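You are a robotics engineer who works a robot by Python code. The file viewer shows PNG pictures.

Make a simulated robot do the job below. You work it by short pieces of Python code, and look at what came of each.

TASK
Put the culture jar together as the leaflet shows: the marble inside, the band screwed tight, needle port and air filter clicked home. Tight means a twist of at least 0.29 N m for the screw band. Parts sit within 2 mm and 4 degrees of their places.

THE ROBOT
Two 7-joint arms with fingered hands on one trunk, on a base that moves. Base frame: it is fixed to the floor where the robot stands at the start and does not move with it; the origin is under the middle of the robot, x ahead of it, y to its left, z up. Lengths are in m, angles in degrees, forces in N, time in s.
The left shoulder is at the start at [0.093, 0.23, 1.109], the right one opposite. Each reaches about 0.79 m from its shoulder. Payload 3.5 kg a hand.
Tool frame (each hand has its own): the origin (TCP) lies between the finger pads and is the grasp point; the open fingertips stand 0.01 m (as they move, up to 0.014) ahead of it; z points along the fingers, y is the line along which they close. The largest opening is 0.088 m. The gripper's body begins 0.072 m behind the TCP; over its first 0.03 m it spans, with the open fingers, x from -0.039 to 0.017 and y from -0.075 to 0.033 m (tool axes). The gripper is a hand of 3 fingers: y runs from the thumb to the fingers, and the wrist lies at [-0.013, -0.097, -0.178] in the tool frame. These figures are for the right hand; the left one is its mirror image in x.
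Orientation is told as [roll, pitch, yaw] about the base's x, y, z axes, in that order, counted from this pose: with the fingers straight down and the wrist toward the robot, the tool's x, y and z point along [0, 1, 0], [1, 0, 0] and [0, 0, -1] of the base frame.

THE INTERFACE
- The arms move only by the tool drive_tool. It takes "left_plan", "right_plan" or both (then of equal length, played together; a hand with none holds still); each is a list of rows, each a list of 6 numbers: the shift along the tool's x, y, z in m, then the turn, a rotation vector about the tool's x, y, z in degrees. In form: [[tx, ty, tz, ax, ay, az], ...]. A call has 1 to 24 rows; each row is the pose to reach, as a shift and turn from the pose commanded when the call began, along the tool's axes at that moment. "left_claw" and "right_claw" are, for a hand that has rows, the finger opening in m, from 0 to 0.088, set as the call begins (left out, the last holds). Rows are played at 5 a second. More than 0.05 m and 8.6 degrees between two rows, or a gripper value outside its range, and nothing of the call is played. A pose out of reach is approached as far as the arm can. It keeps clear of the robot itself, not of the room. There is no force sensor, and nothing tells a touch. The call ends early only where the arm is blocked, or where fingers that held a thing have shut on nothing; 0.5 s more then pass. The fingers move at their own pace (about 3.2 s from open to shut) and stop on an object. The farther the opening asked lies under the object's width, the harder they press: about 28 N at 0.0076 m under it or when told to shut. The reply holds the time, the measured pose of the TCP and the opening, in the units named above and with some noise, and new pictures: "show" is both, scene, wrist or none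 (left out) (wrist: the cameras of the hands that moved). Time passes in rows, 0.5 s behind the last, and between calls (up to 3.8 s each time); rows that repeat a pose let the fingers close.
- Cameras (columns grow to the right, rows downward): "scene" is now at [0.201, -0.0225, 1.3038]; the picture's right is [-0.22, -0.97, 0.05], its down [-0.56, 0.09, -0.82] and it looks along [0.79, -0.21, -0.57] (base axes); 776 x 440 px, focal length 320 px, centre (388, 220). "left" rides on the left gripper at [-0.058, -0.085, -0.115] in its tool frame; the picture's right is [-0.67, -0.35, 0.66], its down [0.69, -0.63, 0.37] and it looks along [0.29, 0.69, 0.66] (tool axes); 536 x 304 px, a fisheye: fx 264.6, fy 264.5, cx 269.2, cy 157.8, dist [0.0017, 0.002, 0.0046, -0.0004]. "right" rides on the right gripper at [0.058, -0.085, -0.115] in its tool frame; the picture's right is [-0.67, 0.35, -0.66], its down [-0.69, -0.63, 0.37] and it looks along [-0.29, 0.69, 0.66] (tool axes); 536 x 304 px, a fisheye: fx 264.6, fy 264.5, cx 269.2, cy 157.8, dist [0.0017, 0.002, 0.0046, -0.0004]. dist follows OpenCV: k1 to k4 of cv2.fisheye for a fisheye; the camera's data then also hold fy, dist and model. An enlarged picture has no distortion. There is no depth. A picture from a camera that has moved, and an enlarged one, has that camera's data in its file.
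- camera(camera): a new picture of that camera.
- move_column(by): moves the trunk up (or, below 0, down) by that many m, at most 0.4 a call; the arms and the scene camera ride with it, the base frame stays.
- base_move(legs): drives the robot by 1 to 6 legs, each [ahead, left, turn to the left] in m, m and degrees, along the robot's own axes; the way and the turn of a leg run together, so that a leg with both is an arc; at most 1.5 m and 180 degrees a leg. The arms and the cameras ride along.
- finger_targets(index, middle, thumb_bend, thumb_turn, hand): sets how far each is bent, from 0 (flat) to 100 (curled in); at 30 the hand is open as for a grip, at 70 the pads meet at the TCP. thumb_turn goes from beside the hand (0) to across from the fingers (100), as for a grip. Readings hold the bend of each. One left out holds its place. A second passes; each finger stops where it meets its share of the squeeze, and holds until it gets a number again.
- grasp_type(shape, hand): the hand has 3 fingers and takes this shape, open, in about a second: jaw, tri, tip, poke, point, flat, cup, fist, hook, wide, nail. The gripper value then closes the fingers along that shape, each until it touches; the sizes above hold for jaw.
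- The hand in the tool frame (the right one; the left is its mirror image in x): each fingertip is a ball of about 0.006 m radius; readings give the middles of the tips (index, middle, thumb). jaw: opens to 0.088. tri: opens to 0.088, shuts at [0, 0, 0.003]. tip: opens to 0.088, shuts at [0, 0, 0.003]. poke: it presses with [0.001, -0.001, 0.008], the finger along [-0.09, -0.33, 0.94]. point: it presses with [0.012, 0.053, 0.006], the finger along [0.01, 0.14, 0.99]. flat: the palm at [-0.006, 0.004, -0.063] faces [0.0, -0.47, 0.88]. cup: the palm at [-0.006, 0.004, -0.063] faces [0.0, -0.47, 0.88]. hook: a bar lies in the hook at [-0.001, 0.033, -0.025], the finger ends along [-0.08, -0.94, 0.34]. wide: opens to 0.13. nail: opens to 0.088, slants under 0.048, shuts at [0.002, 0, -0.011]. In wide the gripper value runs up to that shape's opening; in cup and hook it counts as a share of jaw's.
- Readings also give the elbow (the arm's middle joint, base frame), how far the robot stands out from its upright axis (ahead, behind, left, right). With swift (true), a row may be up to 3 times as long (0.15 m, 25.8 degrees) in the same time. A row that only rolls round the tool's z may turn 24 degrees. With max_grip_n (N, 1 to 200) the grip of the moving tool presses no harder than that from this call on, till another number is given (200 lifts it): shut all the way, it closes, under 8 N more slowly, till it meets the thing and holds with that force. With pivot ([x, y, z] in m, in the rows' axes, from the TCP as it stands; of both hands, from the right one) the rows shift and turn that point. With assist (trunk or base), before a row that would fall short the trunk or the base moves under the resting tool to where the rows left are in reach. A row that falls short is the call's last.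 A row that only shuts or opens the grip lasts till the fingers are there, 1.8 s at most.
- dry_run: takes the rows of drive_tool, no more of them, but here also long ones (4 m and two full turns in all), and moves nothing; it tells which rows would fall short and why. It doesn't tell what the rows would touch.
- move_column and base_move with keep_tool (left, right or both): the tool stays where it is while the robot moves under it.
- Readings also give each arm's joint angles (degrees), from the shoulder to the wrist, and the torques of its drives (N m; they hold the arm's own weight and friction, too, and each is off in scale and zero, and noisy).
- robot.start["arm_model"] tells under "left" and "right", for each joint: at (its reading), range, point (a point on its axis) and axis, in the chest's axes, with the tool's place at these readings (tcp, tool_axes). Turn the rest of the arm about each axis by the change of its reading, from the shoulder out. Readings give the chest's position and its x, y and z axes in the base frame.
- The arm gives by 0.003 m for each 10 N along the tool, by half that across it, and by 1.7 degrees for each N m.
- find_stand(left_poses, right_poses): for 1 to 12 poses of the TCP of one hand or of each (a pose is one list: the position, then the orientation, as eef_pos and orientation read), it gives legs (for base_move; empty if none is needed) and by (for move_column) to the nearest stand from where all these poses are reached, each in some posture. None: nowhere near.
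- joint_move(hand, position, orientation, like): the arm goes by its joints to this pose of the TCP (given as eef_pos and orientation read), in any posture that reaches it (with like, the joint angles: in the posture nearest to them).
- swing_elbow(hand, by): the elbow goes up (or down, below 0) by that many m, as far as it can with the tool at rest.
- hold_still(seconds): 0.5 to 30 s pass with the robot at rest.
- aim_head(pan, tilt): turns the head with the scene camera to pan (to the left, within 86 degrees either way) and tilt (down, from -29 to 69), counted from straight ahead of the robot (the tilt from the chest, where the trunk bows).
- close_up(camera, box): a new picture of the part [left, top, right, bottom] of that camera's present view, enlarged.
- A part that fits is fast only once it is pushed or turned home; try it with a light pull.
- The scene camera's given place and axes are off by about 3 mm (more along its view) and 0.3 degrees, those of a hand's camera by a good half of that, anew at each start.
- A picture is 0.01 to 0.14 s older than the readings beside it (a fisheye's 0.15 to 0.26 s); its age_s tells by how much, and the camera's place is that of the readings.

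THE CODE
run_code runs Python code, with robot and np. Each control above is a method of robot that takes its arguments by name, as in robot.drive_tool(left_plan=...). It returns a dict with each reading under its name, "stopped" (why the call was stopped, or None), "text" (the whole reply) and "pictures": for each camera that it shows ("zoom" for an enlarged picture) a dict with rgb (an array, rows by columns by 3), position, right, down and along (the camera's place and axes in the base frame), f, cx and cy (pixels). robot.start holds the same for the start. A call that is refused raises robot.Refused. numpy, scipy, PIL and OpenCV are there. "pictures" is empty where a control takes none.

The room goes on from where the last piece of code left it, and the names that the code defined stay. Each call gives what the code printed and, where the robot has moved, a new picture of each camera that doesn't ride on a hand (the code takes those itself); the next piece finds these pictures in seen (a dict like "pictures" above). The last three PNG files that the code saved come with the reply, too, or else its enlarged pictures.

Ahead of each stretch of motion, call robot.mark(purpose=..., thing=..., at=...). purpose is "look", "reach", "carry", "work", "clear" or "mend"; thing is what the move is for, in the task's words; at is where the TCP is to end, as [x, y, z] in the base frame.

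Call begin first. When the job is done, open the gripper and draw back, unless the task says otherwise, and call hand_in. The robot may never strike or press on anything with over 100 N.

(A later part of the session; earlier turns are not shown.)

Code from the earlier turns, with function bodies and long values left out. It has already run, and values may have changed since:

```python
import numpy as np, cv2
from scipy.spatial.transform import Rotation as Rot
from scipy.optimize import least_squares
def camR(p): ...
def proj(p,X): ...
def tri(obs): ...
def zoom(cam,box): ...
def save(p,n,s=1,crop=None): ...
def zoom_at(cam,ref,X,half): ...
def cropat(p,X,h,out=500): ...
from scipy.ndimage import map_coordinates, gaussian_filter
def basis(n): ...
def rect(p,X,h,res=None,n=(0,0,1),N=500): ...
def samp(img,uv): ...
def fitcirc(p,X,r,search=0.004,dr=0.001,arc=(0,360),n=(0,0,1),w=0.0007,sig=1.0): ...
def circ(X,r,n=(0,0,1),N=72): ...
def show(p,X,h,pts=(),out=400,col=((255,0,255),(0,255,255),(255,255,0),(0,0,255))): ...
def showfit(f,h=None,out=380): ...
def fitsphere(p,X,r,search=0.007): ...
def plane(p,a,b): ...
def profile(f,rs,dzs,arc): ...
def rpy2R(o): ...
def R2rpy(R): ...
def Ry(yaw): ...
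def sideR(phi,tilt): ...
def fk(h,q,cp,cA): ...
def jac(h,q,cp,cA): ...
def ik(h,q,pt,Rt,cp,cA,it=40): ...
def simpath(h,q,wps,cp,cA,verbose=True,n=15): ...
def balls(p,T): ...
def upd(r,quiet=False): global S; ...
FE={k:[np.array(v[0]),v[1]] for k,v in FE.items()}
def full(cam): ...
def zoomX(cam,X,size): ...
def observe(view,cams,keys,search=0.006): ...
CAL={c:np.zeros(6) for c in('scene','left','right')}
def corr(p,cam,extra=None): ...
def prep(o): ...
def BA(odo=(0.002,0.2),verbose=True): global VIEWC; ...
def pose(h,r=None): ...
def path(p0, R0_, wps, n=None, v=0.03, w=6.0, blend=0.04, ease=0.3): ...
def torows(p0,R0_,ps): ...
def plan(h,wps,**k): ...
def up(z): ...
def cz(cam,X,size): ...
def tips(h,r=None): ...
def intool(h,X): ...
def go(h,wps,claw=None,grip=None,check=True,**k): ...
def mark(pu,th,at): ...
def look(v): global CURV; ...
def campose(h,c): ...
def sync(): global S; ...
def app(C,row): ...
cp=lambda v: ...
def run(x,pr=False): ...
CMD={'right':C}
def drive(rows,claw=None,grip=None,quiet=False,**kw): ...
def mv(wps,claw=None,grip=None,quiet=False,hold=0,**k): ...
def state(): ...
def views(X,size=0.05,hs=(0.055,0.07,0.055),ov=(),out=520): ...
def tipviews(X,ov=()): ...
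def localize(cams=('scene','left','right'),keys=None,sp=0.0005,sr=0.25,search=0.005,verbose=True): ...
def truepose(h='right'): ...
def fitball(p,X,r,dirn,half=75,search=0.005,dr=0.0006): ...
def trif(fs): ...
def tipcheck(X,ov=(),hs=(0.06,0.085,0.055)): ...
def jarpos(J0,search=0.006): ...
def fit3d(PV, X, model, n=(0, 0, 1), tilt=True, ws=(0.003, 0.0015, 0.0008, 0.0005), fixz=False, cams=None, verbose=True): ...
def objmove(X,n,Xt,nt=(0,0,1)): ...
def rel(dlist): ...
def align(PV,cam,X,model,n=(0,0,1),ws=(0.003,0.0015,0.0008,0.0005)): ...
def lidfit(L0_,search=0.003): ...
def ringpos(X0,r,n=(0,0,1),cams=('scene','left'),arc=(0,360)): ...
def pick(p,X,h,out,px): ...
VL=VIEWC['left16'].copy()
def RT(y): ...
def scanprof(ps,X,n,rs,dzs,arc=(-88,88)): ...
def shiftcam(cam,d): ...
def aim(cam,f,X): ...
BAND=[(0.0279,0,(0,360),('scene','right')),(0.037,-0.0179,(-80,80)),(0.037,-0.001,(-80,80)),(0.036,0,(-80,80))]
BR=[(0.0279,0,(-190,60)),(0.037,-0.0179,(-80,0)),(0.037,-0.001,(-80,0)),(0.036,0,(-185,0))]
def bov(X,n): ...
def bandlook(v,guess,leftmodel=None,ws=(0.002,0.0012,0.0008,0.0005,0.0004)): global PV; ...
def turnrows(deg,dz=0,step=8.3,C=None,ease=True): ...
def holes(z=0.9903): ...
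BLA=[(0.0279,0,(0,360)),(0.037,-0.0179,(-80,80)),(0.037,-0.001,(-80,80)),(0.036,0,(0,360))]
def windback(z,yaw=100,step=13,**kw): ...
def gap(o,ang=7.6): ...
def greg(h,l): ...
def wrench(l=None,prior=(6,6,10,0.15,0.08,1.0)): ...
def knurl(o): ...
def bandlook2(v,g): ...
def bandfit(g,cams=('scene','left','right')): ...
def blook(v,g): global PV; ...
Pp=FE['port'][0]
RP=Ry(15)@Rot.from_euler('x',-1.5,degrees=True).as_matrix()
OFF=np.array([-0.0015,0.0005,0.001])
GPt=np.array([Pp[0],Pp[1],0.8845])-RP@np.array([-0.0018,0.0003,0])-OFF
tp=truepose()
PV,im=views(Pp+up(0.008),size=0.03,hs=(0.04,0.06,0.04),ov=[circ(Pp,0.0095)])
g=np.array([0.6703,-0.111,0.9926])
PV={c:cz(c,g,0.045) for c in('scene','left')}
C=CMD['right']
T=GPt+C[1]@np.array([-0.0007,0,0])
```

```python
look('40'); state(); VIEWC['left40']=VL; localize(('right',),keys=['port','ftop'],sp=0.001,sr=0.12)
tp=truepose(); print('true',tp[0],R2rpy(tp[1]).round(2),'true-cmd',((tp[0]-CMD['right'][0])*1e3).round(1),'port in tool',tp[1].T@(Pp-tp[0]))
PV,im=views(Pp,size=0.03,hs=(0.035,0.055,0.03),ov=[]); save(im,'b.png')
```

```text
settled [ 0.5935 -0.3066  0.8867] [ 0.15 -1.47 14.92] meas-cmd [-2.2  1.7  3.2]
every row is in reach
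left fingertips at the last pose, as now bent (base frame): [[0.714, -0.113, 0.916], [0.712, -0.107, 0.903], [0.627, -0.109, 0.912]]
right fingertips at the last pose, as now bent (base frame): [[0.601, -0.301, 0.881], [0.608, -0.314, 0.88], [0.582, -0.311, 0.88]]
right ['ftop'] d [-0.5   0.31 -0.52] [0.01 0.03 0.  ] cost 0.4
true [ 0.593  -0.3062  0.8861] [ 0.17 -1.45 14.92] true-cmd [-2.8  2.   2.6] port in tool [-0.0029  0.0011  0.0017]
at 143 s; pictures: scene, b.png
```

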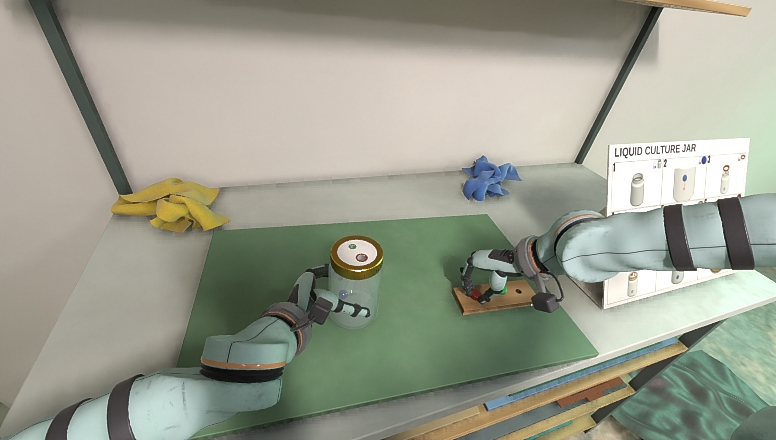

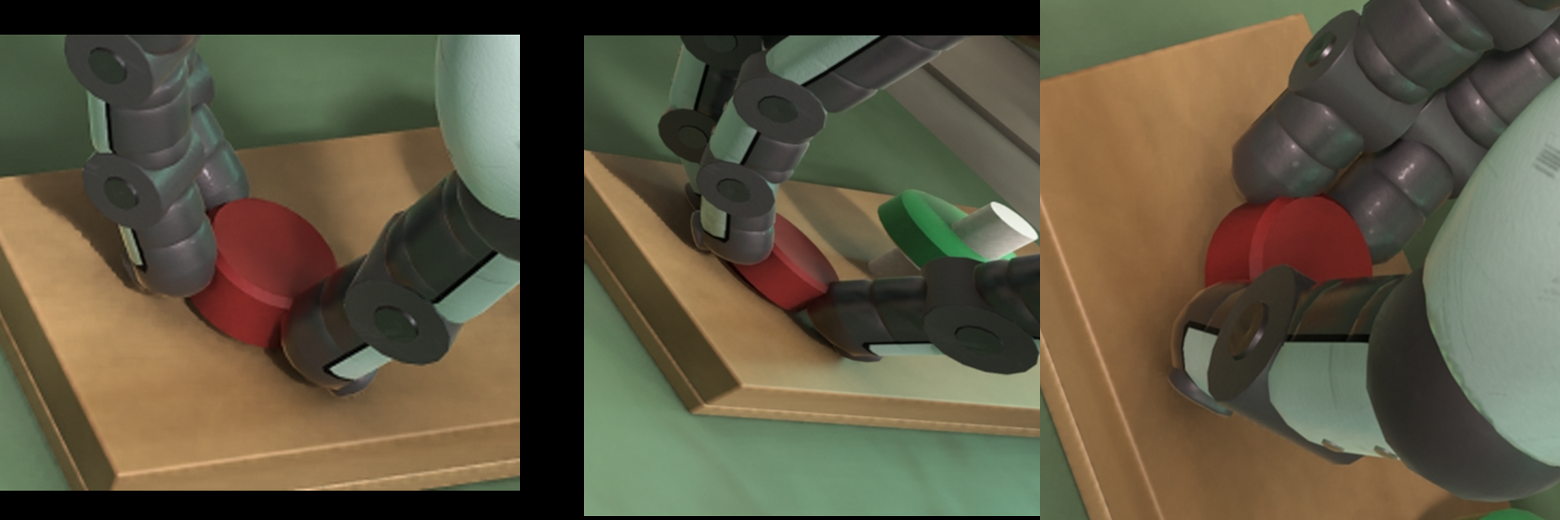

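```python
HR=np.array([0.6598,-0.1135,0.9912]); RI=Ry(75)@Rot.from_euler('x',-1.5,degrees=True).as_matrix(); OFF=np.array([-0.0016,0.0013,0.0003])
T=HR+up(0.029)-RI@np.array([-0.0025,0.0,0.002])-OFF
C=CMD['right']; p0=C[0]+[-0.0006,0.0005,0]; mark('carry','needle port',HR+up(0.01))
ps=[(p0+up(z),C[1]) for z in(0.003,0.007,0.013,0.02)]+path(p0+up(0.02),C[1],[(np.array([0.61,-0.27,1.0]),Ry(36)),(T+up(0.03),RI),(T,RI)],blend=0.05,n=18,ease=0.25)
rows=torows(*C,ps); rows+=[rows[-1]]; d=robot.dry_run(right_plan=rows); print(d['text'])
if 'every row is in reach' in d['text']: r=drive(rows)
```

```text
every row is in reach
right fingertips at the last pose, as now bent (base frame): [[0.654, -0.104, 1.019], [0.67, -0.104, 1.018], [0.654, -0.126, 1.019]]
t 148.0 stopped: None
left [0.6728, -0.1072, 0.9126] [-63.2, 0.0, -0.1] w 0.083 q [73.7, 19.3, -66.0, 103.4, 26.5, -60.3, 147.4] elb [0.5567, 0.3457, 0.9482] 
   tips [[-0.0056, 0.0408, 0.0042], [0.0087, 0.0407, 0.0052], [0.001, -0.046, 0.0026]] tau [12.28, 0.99, 5.62, 1.57, -0.24, 0.19, 0.05]
right [0.6571, -0.113, 1.0215] [0.1, -1.5, 75.0] w 0.0089 q [76.8, 86.4, -43.3, 112.7, 143.6, -80.3, -5.9] elb [0.4341, -0.3986, 1.1331] 
   tips [[0.0051, 0.0082, 0.0034], [-0.0085, 0.0116, 0.0027], [0.0004, -0.0147, 0.0039]] tau [11.18, 6.33, 5.42, -1.12, 0.12, 0.28, 0.06]
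{"right joints allow a turn about the tool's z of": [170.0, -30.0]}
  cmd [ 0.659  -0.1142  1.0219] [-0.  -1.5 75. ] meas-cmd [-1.9  1.2 -0.4] [0.03 0.1  0.  ]
at 148 s; pictures: scene
```

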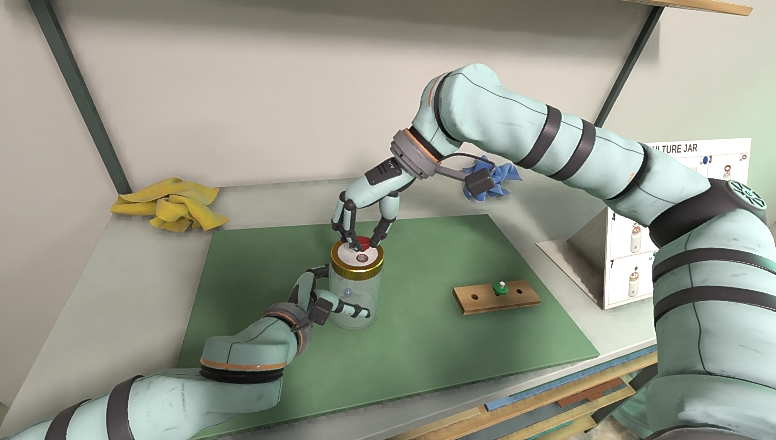

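```python
BG=np.array([0.6716,-0.1124,0.993])
def jarlook(v,X,size=0.03,scene_model=None):
    # put all three cameras into one frame by the band, then enlarge round X
    global PV,BG,BN
    look(v); state(); VIEWC['left'+v]=VL.copy(); PV={c:cz(c,BG,0.045) for c in CAL}
    X0,n0=fit3d(PV,BG,BAND,n=BN,cams=('scene',),ws=(0.002,0.0012,0.0008,0.0005,0.0004)); BG,BN=X0,n0
    for c,m in(('left',BLA),('right',BR)):
        g=X0 if c=='left' else fitcirc(PV[c],X0,0.0279,0.004,0.0004,n=n0)['X']
        if c=='left': g=X0+LSH
        Y,n=fit3d(PV,g,m,n=n0,cams=(c,),tilt=False,ws=(0.002,0.0012,0.0008),verbose=False); Y,n=fit3d(PV,Y,m,n=n0,cams=(c,),ws=(0.0008,0.0005,0.0004)); shiftcam(c,X0-Y)
    ov=[show(PV[c],BG+up(0.005),h,bov(BG,BN),400) for c,h in zip(CAL,(0.05,0.055,0.05))]; save(np.hstack(ov),'c.png')
    PV={c:cz(c,X,size) for c in CAL}
BN=basis([0.013,0,1])[2]; LSH=np.array([0.0008,-0.0012,0.0008])
jarlook('41',HR+up(0.015),0.028)
save(np.hstack([show(PV[c],HR+up(0.015),h,[],520) for c,h in zip(CAL,(0.028,0.034,0.028))]),'a.png'); save(PV['left'],'b.png',2)
```

```text
settled [ 0.6559 -0.1126  1.0211] [ 0.18 -1.68 74.97] meas-cmd [-3.1  1.6 -0.8]
every row is in reach
left fingertips at the last pose, as now bent (base frame): [[0.714, -0.113, 0.916], [0.712, -0.107, 0.903], [0.627, -0.109, 0.911]]
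right fingertips at the last pose, as now bent (base frame): [[0.654, -0.104, 1.019], [0.669, -0.104, 1.019], [0.653, -0.127, 1.018]]
fit [ 0.6712 -0.1126  0.9927] tilt [ 0.53 -0.21] {'scene': [0.77, 1.0, 1.0, 1.0]}
fit [ 0.6719 -0.1138  0.9938] tilt [ 0.64 -0.05] {'left': [1.0, 0.96, 0.93, 1.0]}
fit [ 0.6694 -0.1116  0.9899] tilt [ 0.76 -0.56] {'right': [0.75, 1.0, 0.96, 0.77]}
at 148 s; pictures: scene, c.png, a.png, b.png
```

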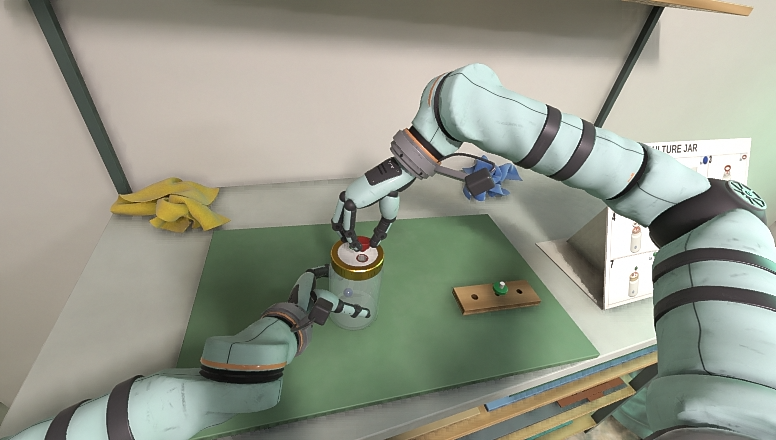

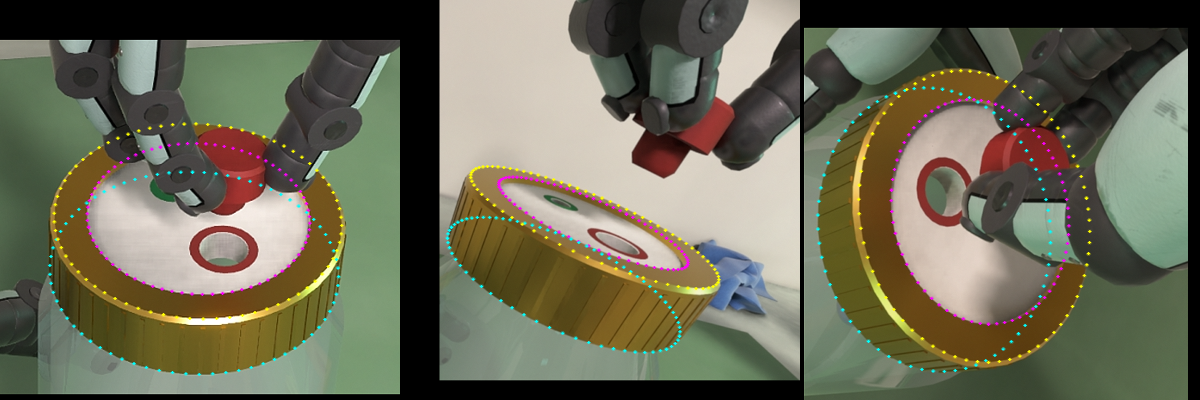

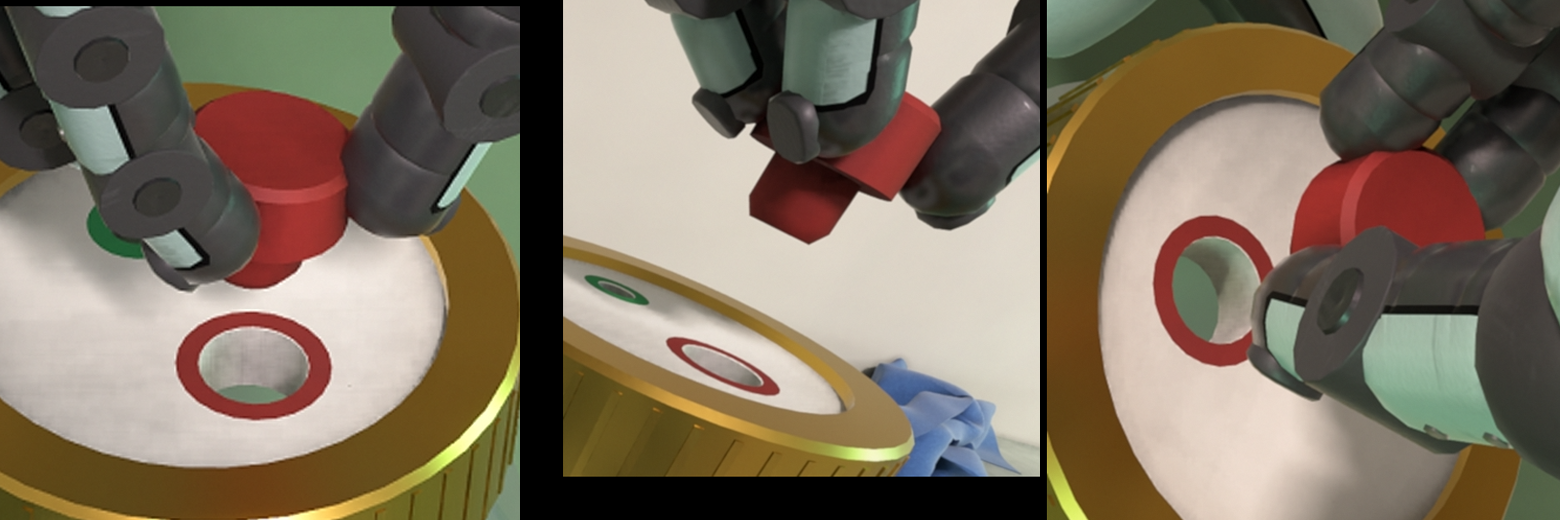

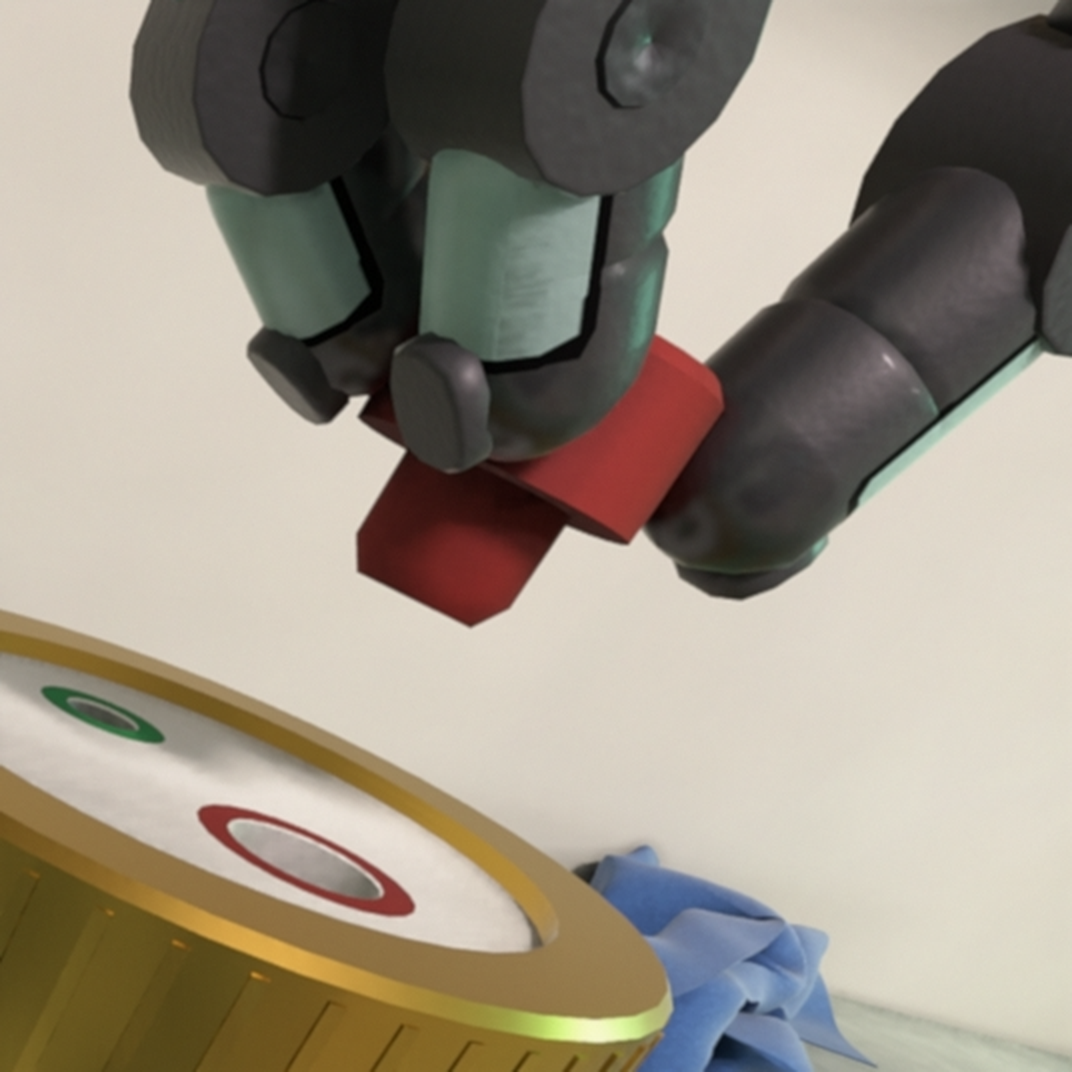

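```python
def rays(p,uv):
    d=np.c_[(uv[:,0]-p['cx'])/p['f'],(uv[:,1]-p['cy'])/p['f'],np.ones(len(uv))]@camR(p).T; return d/np.linalg.norm(d,axis=1)[:,None]
def sdf2(poly,r_,z):
    P=np.array(poly); P=np.vstack([P,P[::-1]*[-1,1]]); Q=np.stack([r_,z],-1); dm=np.full(r_.shape,1e9); ins=np.zeros(r_.shape,bool)
    for a,b in zip(P,np.roll(P,-1,0)):
        e=b-a; t=np.clip(((Q-a)@e)/max(e@e,1e-18),0,1); dm=np.minimum(dm,np.linalg.norm(Q-a-t[...,None]*e,axis=-1))
        if abs(e[1])>1e-12: ins^=((a[1]>z)!=(b[1]>z))&(r_<a[0]+(z-a[1])*e[0]/e[1])
    return np.where(ins,-dm,dm)
def raydist(poly,X,n,o,D):
    t=(D@(X-o))[:,None]+np.linspace(-0.016,0.034,201)[None]; P=o+D[:,None]*t[...,None]-X; z=P@n; r_=np.sqrt(np.maximum((P**2).sum(-1)-z**2,0))
    return sdf2(poly,r_,z).min(1)
def outline(p,mask,bg,seed,step=4):
    nl,lab=cv2.connectedComponents(mask.astype(np.uint8)); ks={lab[int(v),int(u)] for u,v in proj(p,seed) if 0<=int(v)<lab.shape[0] and 0<=int(u)<lab.shape[1]}-{0}; m=np.isin(lab,list(ks)).astype(np.uint8)
    if not m.any(): return np.zeros((0,2))
    c=np.vstack([k[:,0] for k in cv2.findContours(m,cv2.RETR_EXTERNAL,cv2.CHAIN_APPROX_NONE)[0]])[::step]; g=gaussian_filter(m.astype(float),2); gy,gx=np.gradient(g); N=-np.c_[gx[c[:,1],c[:,0]],gy[c[:,1],c[:,0]]]; N/=np.maximum(np.linalg.norm(N,axis=1),1e-9)[:,None]
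    q=np.clip(np.round(c+5*N).astype(int),0,np.array(m.shape[::-1])-1); ok=bg[q[:,1],q[:,0]]; c=c[ok]+0.5; N=N[ok]
    s=np.linspace(-3,3,25); col=samp(gaussian_filter(p['rgb'].astype(float),(.7,.7,0)),c[:,None]+N[:,None]*s[None,:,None]); k=gaussian_filter(np.linalg.norm(np.gradient(col,axis=1),axis=2),(0,2)).argmax(1) if len(c) else []
    return c+N*s[k][:,None] if len(c) else c
def fitrev(polyf,X,n,pts,th0=(),extra=None):
    D={c:rays(PV[c],u) for c,u in pts.items() if len(u)}
    def res(x):
        nn=basis([x[3],x[4],1])[2]; return np.concatenate([raydist(polyf(*x[5:]),x[:3],nn,PV[c]['position'],d) for c,d in D.items()]+([extra(x[:3],nn)] if extra else []))
    x=np.r_[X,np.array(n[:2])/n[2],th0]
    for fs in(0.001,0.00015): x=least_squares(res,x,x_scale=[.001]*3+[.05]*2+[.001]*len(th0),loss='cauchy',f_scale=fs,diff_step=None,max_nfev=25).x
    nn=basis([x[3],x[4],1])[2]; print('rev',x[:3],'tilt',np.degrees(np.arctan(x[3:5])).round(2),(x[5:]*1e3).round(2),{c:(len(d),round(float(np.median(np.abs(raydist(polyf(*x[5:]),x[:3],nn,PV[c]['position'],d))))*1e3,2)) for c,d in D.items()}); return x[:3],nn,x[5:]
def portpoly(L=0.008,rs=0.0057,rt=0.004,ch=0.0017): return [(0.0085,0.001),(0.0095,0),(0.0095,-0.008),(rs,-0.008),(rs,-0.008-L+ch),(rt,-0.008-L)]
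def portpts(X,n):
    pts={}
    for c,p in PV.items():
        I=p['rgb'].astype(float); m=(I[...,0]>1.9*I[...,1])&(I[...,2]>0.6*I[...,1])&(I[...,0]>35); m=cv2.morphologyEx(m.astype(np.uint8),cv2.MORPH_OPEN,np.ones((3,3)))
        pts[c]=outline(p,m,(I.min(2)>95)|((I[...,0]>70)&(I[...,2]<0.5*I[...,1])),np.vstack([circ(X,0.005,n,8),circ(X-0.004*n,0.005,n,8)]))
    return pts
def revov(poly,X,n): return [np.vstack([circ(X+z*n,r_,n,24) for r_,z in poly])]
def showpts(X,hs,ov,pts,out=520):
    return np.hstack([show(PV[c],X,h,ov+([PV[c]['position']+0.1*rays(PV[c],pts[c])] if len(pts.get(c,[])) else []),out) for c,h in zip(CAL,hs)])
tp=truepose(); Px=tp[0]+tp[1]@np.array([-0.0025,-0.001,0.0005]); Pn=basis([-0.05,-0.07,1])[2]
pts=portpts(Px,Pn); Px,Pn,th=fitrev(portpoly,Px,Pn,pts,(0.008,0.0057,0.004,0.0017))
HR=fitcirc(PV['scene'],HR*[1,1,0]+up(BG[2]-0.0018),0.0085,0.003,0.0002)['X']; print('hole',HR,'tip',Px-Pn*(0.008+th[0]))
save(showpts(HR+up(0.018),(0.022,0.028,0.022),revov(portpoly(*th),Px,Pn)+[circ(HR,0.0062)],pts),'a.png')
```

```text
rev [ 0.664  -0.1138  1.0214] tilt [20.18 -4.93] [ 8.65  0.05 18.88 -0.08] {'scene': (61, 0.03), 'left': (12, 1.56), 'right': (31, 0.02)}
hole [ 0.6594 -0.1136  0.9909] tip [ 0.6583 -0.1125  1.0059]
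at 148 s; pictures: a.png
```

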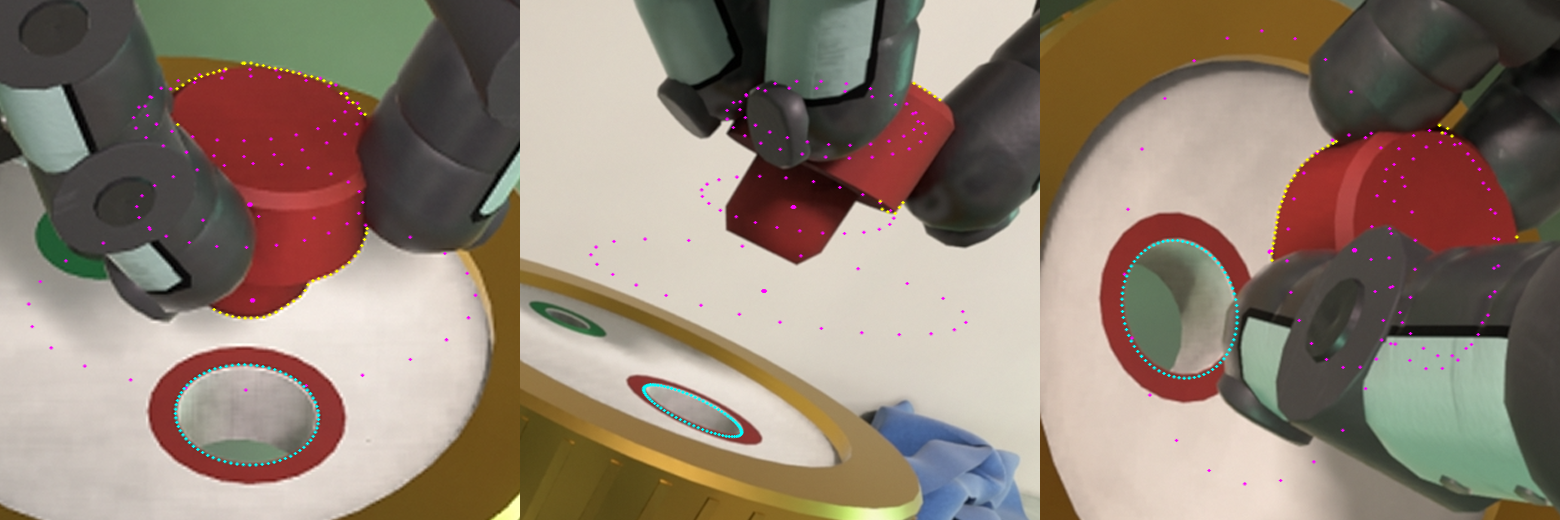

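```python
def portpts(X,n):
    pts={}
    for c,p in PV.items():
        I=p['rgb'].astype(float); m=(I[...,0]>1.8*I[...,1])&(I[...,2]>0.6*I[...,1])&(I[...,0]>28); m=cv2.morphologyEx(m.astype(np.uint8),cv2.MORPH_OPEN,np.ones((3,3)))
        pts[c]=outline(p,m,(I.min(2)>95)|((I[...,0]>70)&(I[...,2]<0.5*I[...,1])),np.vstack([circ(X,0.005,n,8),circ(X-0.004*n,0.005,n,8)]+([circ(X-0.012*n,0.003,n,8)] if c=='left' else [])),step=3)
    return pts
Px=tp[0]+tp[1]@np.array([-0.0025,-0.001,0.0005]); Pn=basis([-0.05,-0.07,1])[2]
pts=portpts(Px,Pn); Px,Pn,_=fitrev(portpoly,Px,Pn,pts)
_,_,th=fitrev(portpoly,Px,Pn,{'left':pts['left']},(0.008,0.0057,0.004,0.0017),extra=lambda X,n:np.r_[(X-Px)*0.3,(n-Pn)*0.003])
PTH=th; pp=lambda:portpoly(*PTH); Px,Pn,_=fitrev(pp,Px,Pn,pts)
X2,n2=fit3d(PV,Px,[(0.0095,0,(-30,70),('scene',)),(0.0085,0.001,(-30,70),('scene',)),(0.0095,-0.008,(-10,80),('scene',)),(0.009,0.0005,(120,220),('scene',)),(0.0095,0,(-90,10),('right',)),(0.0085,0.001,(-100,10),('right',)),(0.0095,-0.008,(-80,0),('right',))],n=Pn,cams=('scene','right'),ws=(0.0005,0.0004,0.0003))
print('hole',HR,'tip',Px-Pn*(0.008+th[0]))
save(showpts(HR+up(0.018),(0.022,0.028,0.022),revov(pp(),Px,Pn)+[circ(HR,0.0062)],pts),'a.png')
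```

```text
rev [ 0.6583 -0.1136  1.024 ] tilt [  1.31 -13.45] [] {'scene': (79, 0.07), 'left': (76, 1.51), 'right': (41, 2.36)}
rev [ 0.6616 -0.1136  1.0252] tilt [ 0.39 -5.05] [7.92 5.54 4.22 1.84] {'left': (76, 0.02)}
rev [ 0.6563 -0.1102  1.0256] tilt [-8.15 -6.46] [] {'scene': (79, 0.74), 'left': (76, 0.25), 'right': (41, 2.02)}
fit [ 0.6562 -0.1103  1.0258] tilt [-6.09 -3.68] {'scene': [0.56, 0.85, 0.73, 0.74], 'right': [0.59, 0.65, 0.59]}
hole [ 0.6594 -0.1136  0.9909] tip [ 0.6585 -0.1084  1.01  ]
at 148 s; pictures: a.png
```

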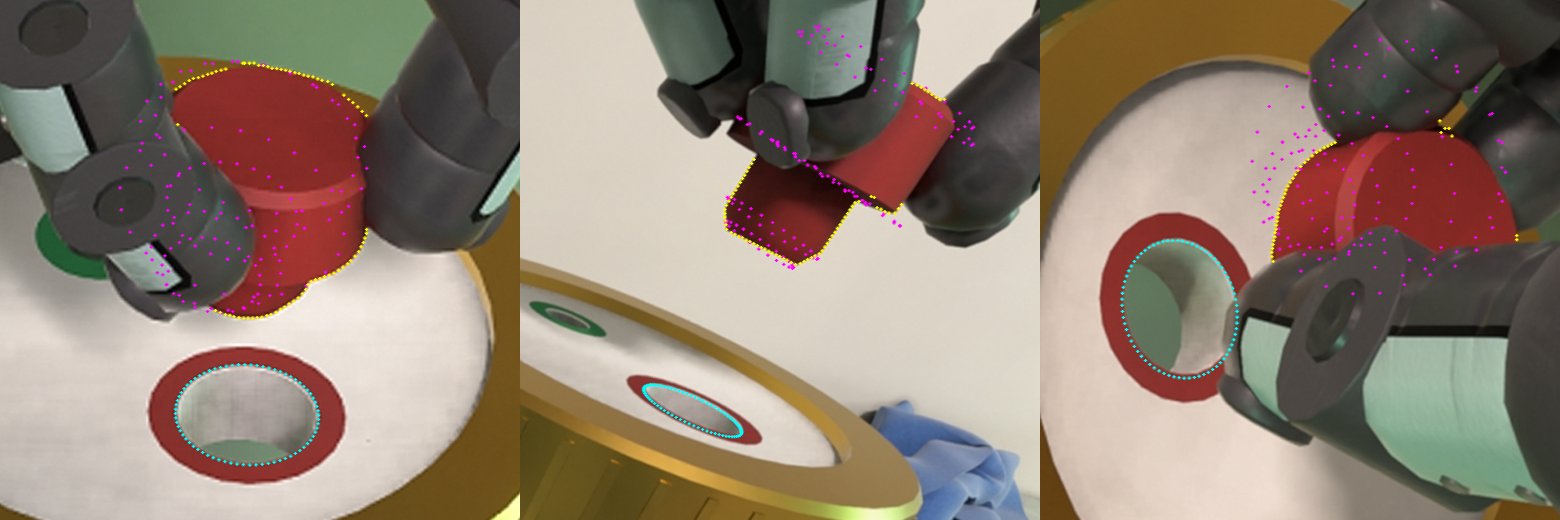

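```python
for c in('left','scene'):
    fitrev(pp,np.array([0.6605,-0.1136,1.024]),basis([0.0,-0.09,1])[2],{c:pts[c]})
PS=[(0.0095,0,(-30,70)),(0.0085,0.001,(-30,70)),(0.0095,-0.008,(-10,80)),(0.009,0.0005,(120,220))]; PR=[(0.0095,0,(-90,10)),(0.0085,0.001,(-100,10)),(0.0095,-0.008,(-80,0)),(0.009,0.0005,(-200,-120))]
for c,m in(('scene',PS),('right',PR)):
    f=fitcirc(PV[c],np.array([0.6605,-0.1136,1.023]),0.0095,0.003,0,n=(0,-0.09,1),arc=(0,360)); X,n=fit3d(PV,f['X'],m,n=(0,-0.09,1),cams=(c,),ws=(0.0005,0.0004,0.0003,0.0003))
    if c=='right': print('in tool',tp[1].T@(X-tp[0]))
print(tp[0])
```

```text
rev [ 0.6616 -0.1137  1.0252] tilt [ 0.43 -5.09] [] {'left': (76, 0.02)}
rev [ 0.6598 -0.1137  1.0223] tilt [ 0.62 -6.04] [] {'scene': (79, 0.03)}
fit [ 0.6587 -0.113   1.0236] tilt [ 0.48 -6.16] {'scene': [1.0, 1.0, 0.97, 0.97]}
fit [ 0.6612 -0.1152  1.0243] tilt [ 0.9  -5.15] {'right': [0.82, 0.86, 0.93, 0.96]}
in tool [-0.0036 -0.0006 -0.0004]
[ 0.6578 -0.1136  1.0239]
at 148 s; pictures: none, as the robot has not moved
```

```python
T=objmove(np.array([0.6602,-0.1139,1.0215]),basis([0.01,-0.096,1])[2],HR+0.0205*BN,BN); C=CMD['right']
ps=path(*C,[T],n=4); r=drive(torows(*C,ps+[T]),quiet=True)
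```

```text
cmd [ 0.6584 -0.1137  1.0118] [-1.41  3.58 75.02] meas-cmd [-2.2  1.4  0.1] [-0.02  0.01 -0.12]
at 149 s; pictures: scene
```

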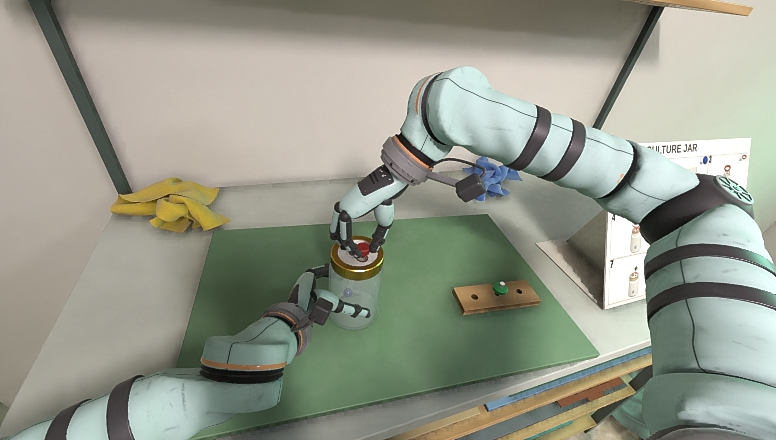

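```python
def portlook(v,hgt):
    global HR,Px,Pn
    jarlook(v,HR+up(0.01),0.024)
    HR=BG+HRrel; print('hole',HR)
    g=HR+hgt*BN; pts=portpts(g,BN); pts['left']=np.array([u for u in pts['left'] if abs(raydist(pp(),g,BN,PV['left']['position'],rays(PV['left'],u[None]))[0])<0.003])
    a=fitrev(pp,g,BN,{'left':pts['left']}); out=[a[:2]]
    for c,m in(('scene',PS),('right',PR)):
        f=fitcirc(PV[c],a[0],0.0095,0.002,0,n=a[1]); out.append(fit3d(PV,f['X'],m,n=a[1],cams=(c,),ws=(0.0005,0.0004,0.0003,0.0003)))
    Px,e=tri([(PV[c],*proj(PV[c],o[0])[0]) for c,o in zip(('left','scene','right'),out)]); Pn=basis(np.mean([o[1] for o in out],0))[2]
    print('head-hole',((Px-HR)*1e3).round(2),e,'tip-hole',((Px-0.016*Pn-HR)*1e3).round(2),'tilt',np.degrees(Pn[:2]).round(1))
    save(showpts(HR+up(0.01),(0.022,0.028,0.022),revov(pp(),Px,Pn)+[circ(HR,0.0062)],{'left':pts['left']}),'a.png')
HRrel=HR-BG; portlook('42',0.0205)
```

```text
settled [ 0.6564 -0.1136  1.0122] [-1.5   3.62 74.85] meas-cmd [-2.   0.2  0.4]
every row is in reach
left fingertips at the last pose, as now bent (base frame): [[0.713, -0.113, 0.916], [0.712, -0.107, 0.903], [0.627, -0.109, 0.911]]
right fingertips at the last pose, as now bent (base frame): [[0.654, -0.104, 1.008], [0.668, -0.104, 1.008], [0.654, -0.127, 1.01]]
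fit [ 0.6713 -0.1125  0.9928] tilt [ 0.67 -0.09] {'scene': [0.82, 1.0, 1.0, 1.0]}
fit [ 0.6721 -0.1137  0.9938] tilt [0.73 0.06] {'left': [0.98, 0.98, 0.89, 0.97]}
fit [ 0.6719 -0.1129  0.9938] tilt [ 0.66 -0.4 ] {'right': [0.86, 0.96, 1.0, 0.71]}
hole [ 0.6595 -0.1135  0.991 ]
rev [ 0.6602 -0.1134  1.0109] tilt [ 1.   -0.77] [] {'left': (84, 0.02)}
fit [ 0.6594 -0.1136  1.0118] tilt [ 0.97 -1.08] {'scene': [0.97, 1.0, 0.93, 1.0]}
fit [ 0.6595 -0.1146  1.0117] tilt [ 0.9  -0.38] {'right': [0.94, 0.86, 1.0, 0.96]}
head-hole [ 0.93 -0.55 19.73] [0.0003, 0.0001, 0.0002] tip-hole [ 0.67 -0.34  3.73] tilt [ 1.  -0.7]
at 149 s; pictures: scene, c.png, a.png
```

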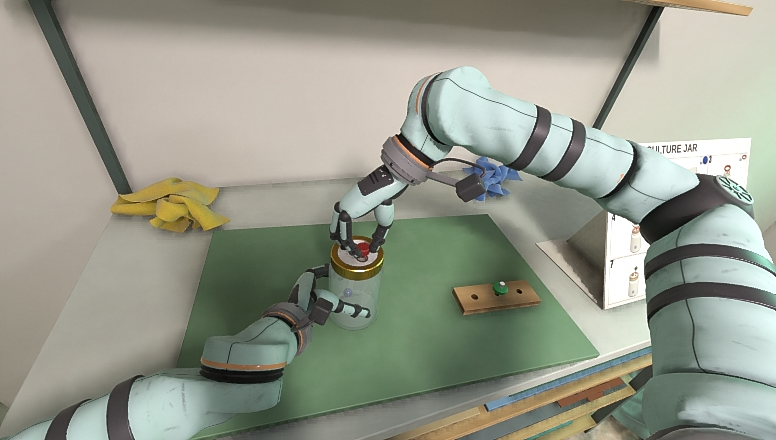

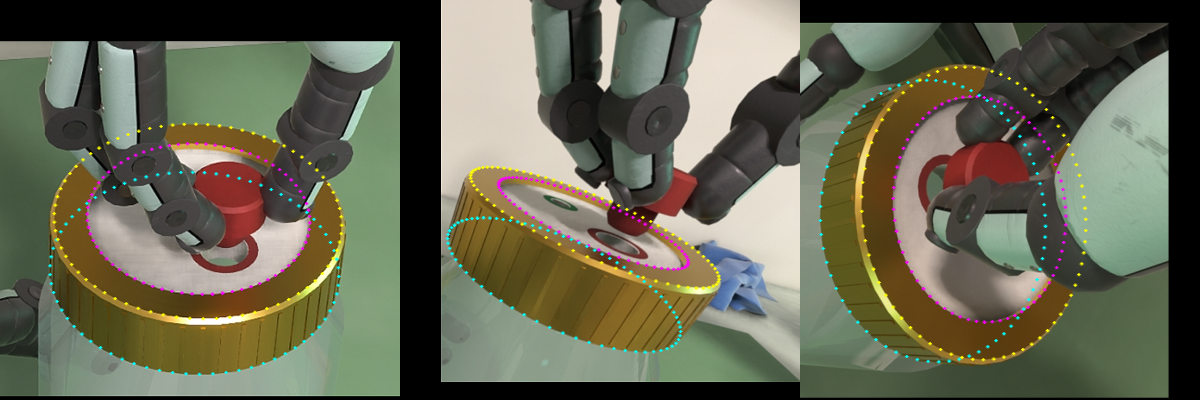

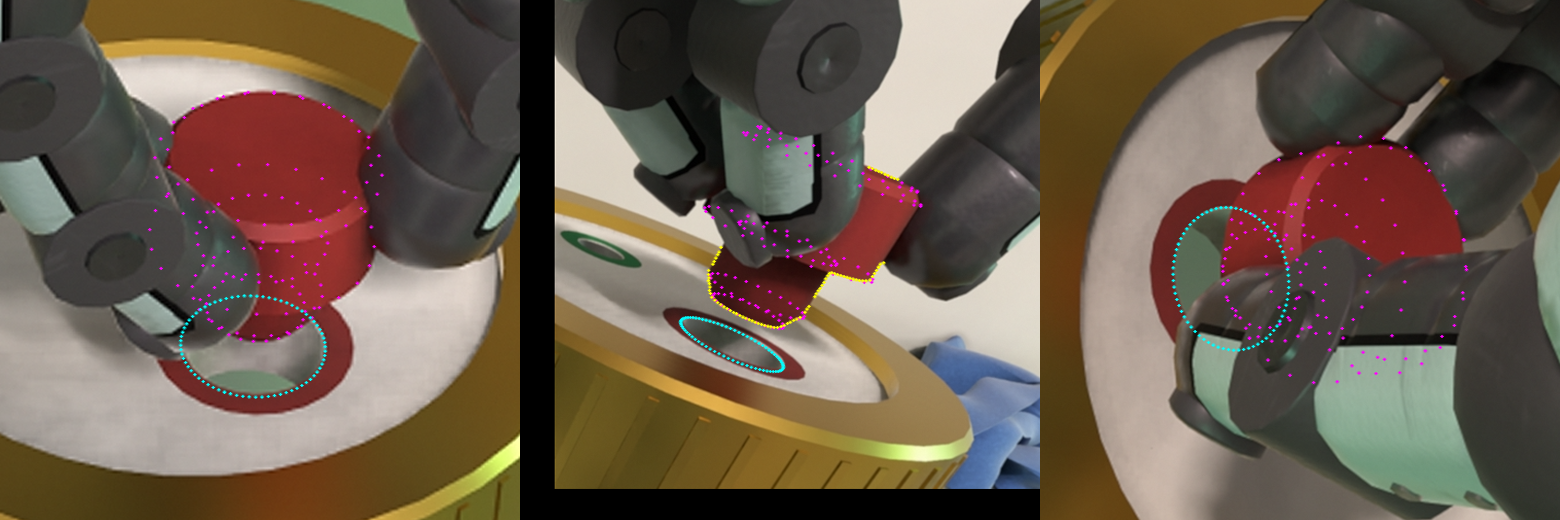

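```python
r=drive(rel([[-0.0005,0.0003,-0.002],[-0.0006,0.0004,-0.005],[-0.0006,0.0004,-0.008],[-0.0007,0.0004,-0.0102],[-0.0007,0.0004,-0.0107]])); wrench()
```

```text
t 150.6 stopped: None
left [0.6729, -0.1073, 0.9125] [-63.2, 0.0, -0.1] w 0.0828 q [73.7, 19.3, -66.0, 103.3, 26.5, -60.3, 147.4] elb [0.5567, 0.3457, 0.9482] 
   tips [[-0.0043, 0.0402, 0.0039], [0.0087, 0.0407, 0.0052], [0.001, -0.046, 0.0026]] tau [12.34, 1.09, 5.41, 2.07, -0.05, 0.07, 0.04]
right [0.656, -0.112, 1.001] [-1.4, 3.6, 74.9] w 0.0081 q [78.2, 84.6, -46.0, 114.8, 138.1, -82.3, -1.6] elb [0.439, -0.396, 1.1282] 
   tips [[0.0051, 0.0082, 0.0034], [-0.0085, 0.0116, 0.0027], [-0.0006, -0.0137, 0.0037]] tau [11.49, 6.03, 5.51, -1.33, 0.13, 0.21, 0.02]
{"right joints allow a turn about the tool's z of": [120.0, -40.0]}
  cmd [ 0.6577 -0.1133  1.0011] [-1.41  3.58 75.02] meas-cmd [-1.7  1.3 -0.1] [-0.02  0.01 -0.12] 
150.6 tool wrench F [-0.   0.2 -0. ] M [ 0.07  0.01 -0.  ] sd [0.8  0.06]
at 151 s; pictures: scene
```

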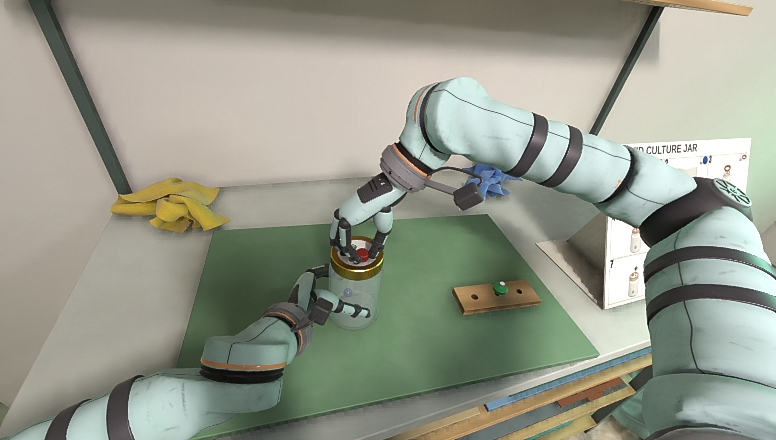

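```python
jarlook('43',HR+up(0.006),0.024); HR=BG+HRrel
def porth(g):
    out={}
    for c,m in(('scene',PS),('right',PR),('left',[(0.0095,0,(15,85)),(0.0085,0.001,(15,85)),(0.0095,-0.008,(15,85)),(0.0085,0.001,(100,160))])):
        X,n=fit3d(PV,g,m,n=BN,cams=(c,),tilt=False,ws=(0.001,0.0006,0.0004),verbose=False); out[c]=fit3d(PV,X,m,n=BN,cams=(c,),ws=(0.0004,0.0003))
    X,e=tri([(PV[c],*proj(PV[c],o[0])[0]) for c,o in out.items()]); print('head-hole',((X-HR)*1e3).round(2),e); return X
Px=porth(HR+0.0095*BN)
save(np.hstack([show(PV[c],HR+up(0.006),h,[circ(Px,0.0095,BN,36)],520) for c,h in zip(CAL,(0.024,0.028,0.024))]),'a.png'); save(PV['left'],'b.png',2)
```

```text
settled [ 0.6552 -0.1115  1.0026] [-1.4  3.5 74.9] meas-cmd [-2.4  1.8  1.5]
every row is in reach
left fingertips at the last pose, as now bent (base frame): [[0.713, -0.113, 0.916], [0.712, -0.107, 0.903], [0.627, -0.109, 0.911]]
right fingertips at the last pose, as now bent (base frame): [[0.653, -0.104, 0.997], [0.668, -0.103, 0.998], [0.653, -0.126, 0.999]]
fit [ 0.6716 -0.1124  0.9927] tilt [ 0.64 -0.1 ] {'scene': [0.8, 1.0, 1.0, 1.0]}
fit [ 0.6722 -0.1137  0.9938] tilt [0.72 0.04] {'left': [0.84, 0.98, 0.94, 0.84]}
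fit [ 0.6718 -0.1113  0.9937] tilt [ 0.6  -0.41] {'right': [0.68, 0.96, 0.96, 0.69]}
fit [ 0.6577 -0.1122  1.0032] tilt [ 1.08 -1.1 ] {'scene': [0.94, 1.0, 0.93, 1.0]}
fit [ 0.6589 -0.1138  1.0017] tilt [ 0.78 -0.59] {'right': [0.91, 0.84, 0.96, 0.93]}
fit [ 0.6497 -0.0988  1.0041] tilt [-0.99 -2.66] {'left': [1.0, 0.96, 1.0, 1.0]}
head-hole [0.76 0.44 9.83] [0.0008, 0.0008, 0.0015]
at 151 s; pictures: scene, c.png, a.png, b.png
```

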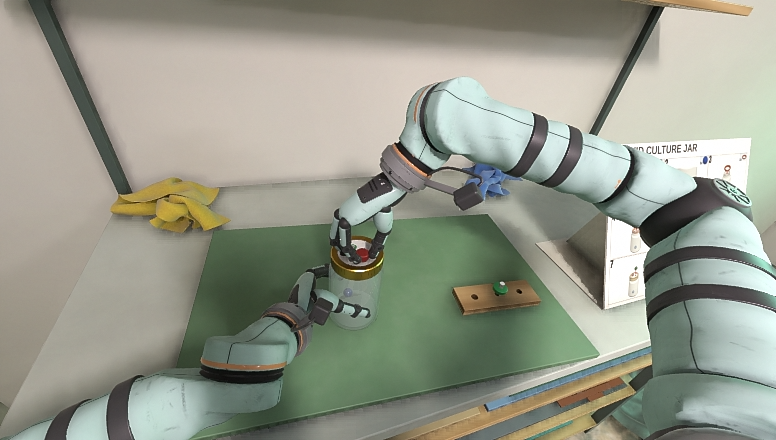

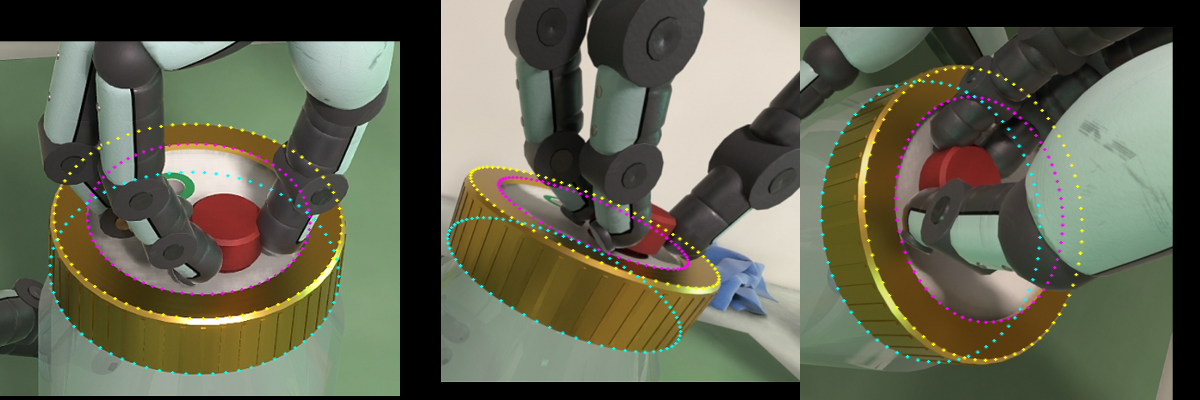

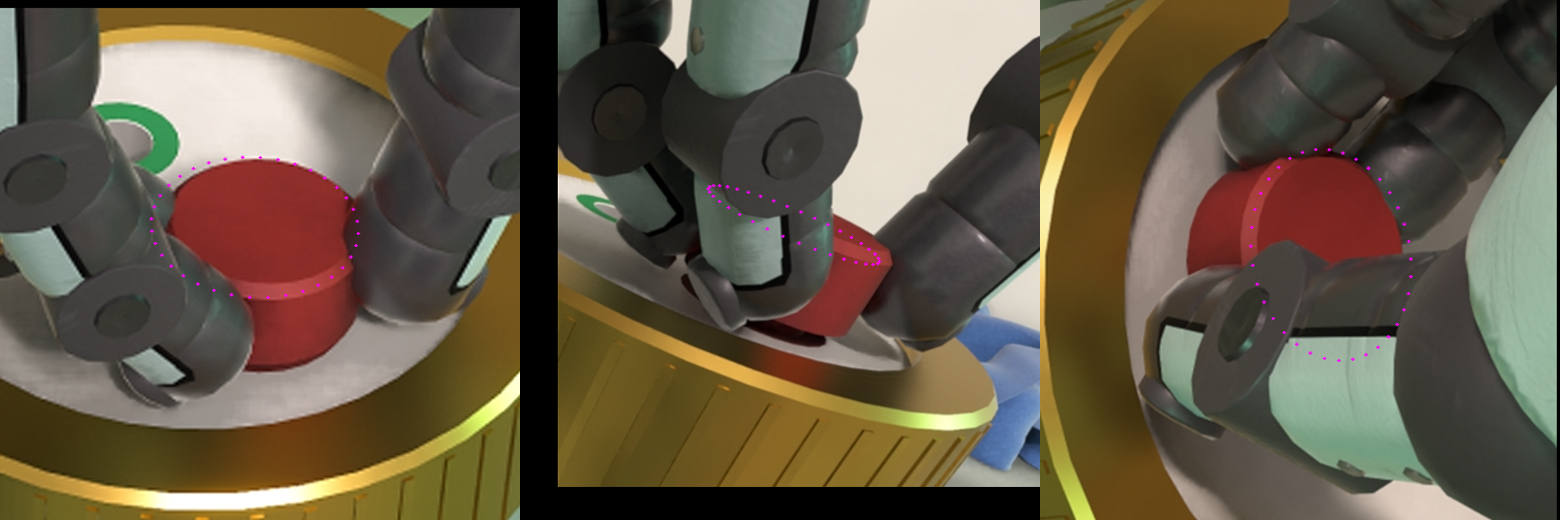

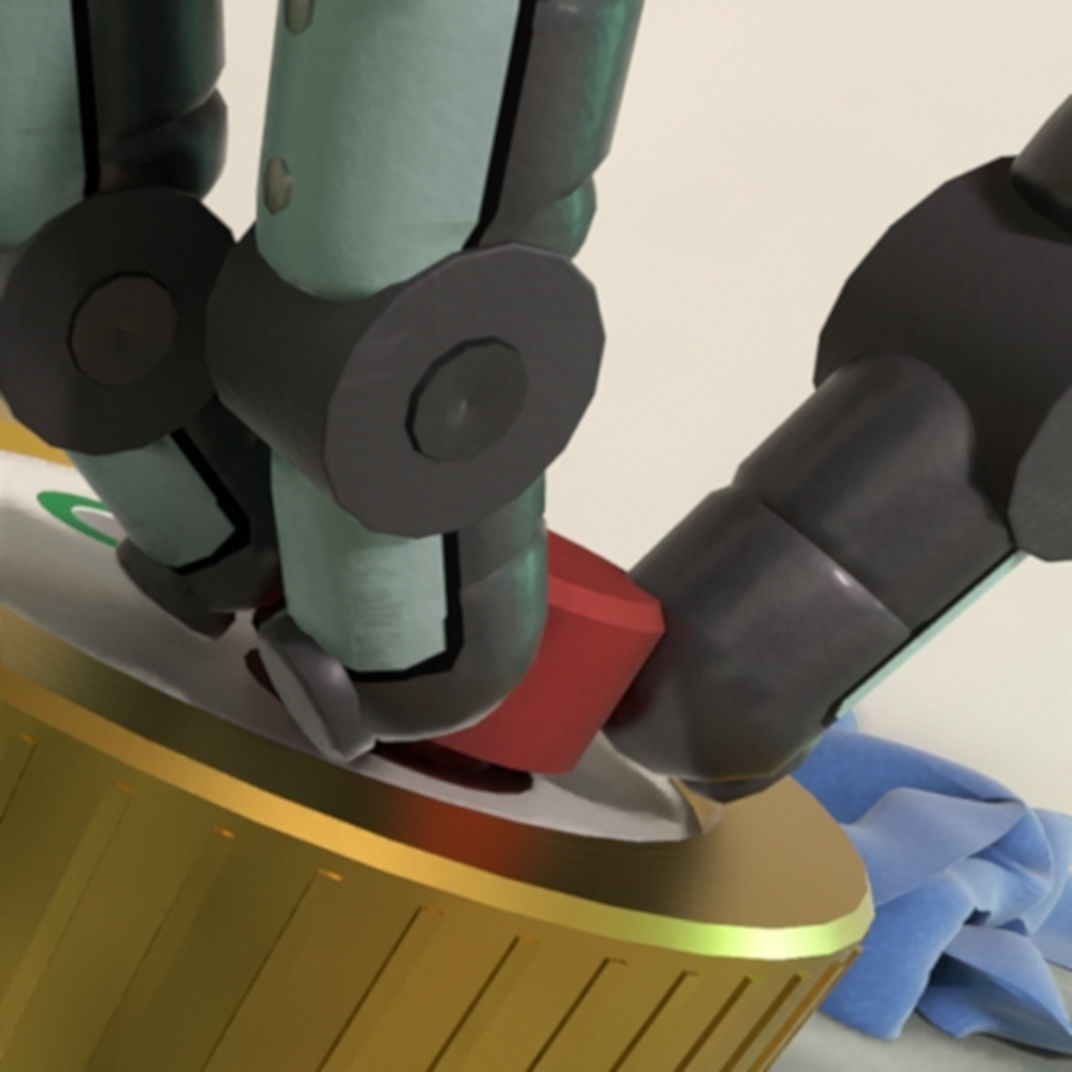

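```python
mark('work','needle port',CMD['right'][0]-up(0.002))
r=drive(rel([[0,0,-0.0015],[0,0,-0.003],[0,0,-0.0042],[0,0,-0.0045]])); wrench()
```

```text
t 151.9 stopped: None
left [0.6728, -0.1072, 0.9124] [-63.1, -0.2, -0.1] w 0.0832 q [73.6, 19.2, -66.1, 103.2, 26.2, -60.2, 147.4] elb [0.5567, 0.3457, 0.9482] 
   tips [[-0.0048, 0.0413, 0.0041], [0.0087, 0.0407, 0.0052], [0.0007, -0.0453, 0.0031]] tau [12.47, 0.35, 5.96, 2.43, -0.12, 0.44, 0.18]
right [0.6553, -0.1123, 0.9988] [-1.5, 3.5, 75.0] w 0.009 q [77.7, 84.7, -45.9, 114.9, 137.8, -81.9, -2.1] elb [0.4399, -0.3942, 1.1261] 
   tips [[0.0051, 0.0082, 0.0034], [-0.0102, 0.0119, 0.0024], [-0.001, -0.0129, 0.0029]] tau [7.46, 6.56, 3.71, -1.19, -0.82, -0.22, -0.09]
{"right joints allow a turn about the tool's z of": [120.0, -40.0]}
  cmd [ 0.6577 -0.1133  0.9966] [-1.41  3.58 75.02] meas-cmd [-2.4  1.   2.2] [ 0.05 -0.11 -0.02] 
151.9 tool wrench F [-2.8  1.4  7.7] M [ 0.03 -0.05  0.07] sd [0.8  0.06]
at 152 s; pictures: scene
```

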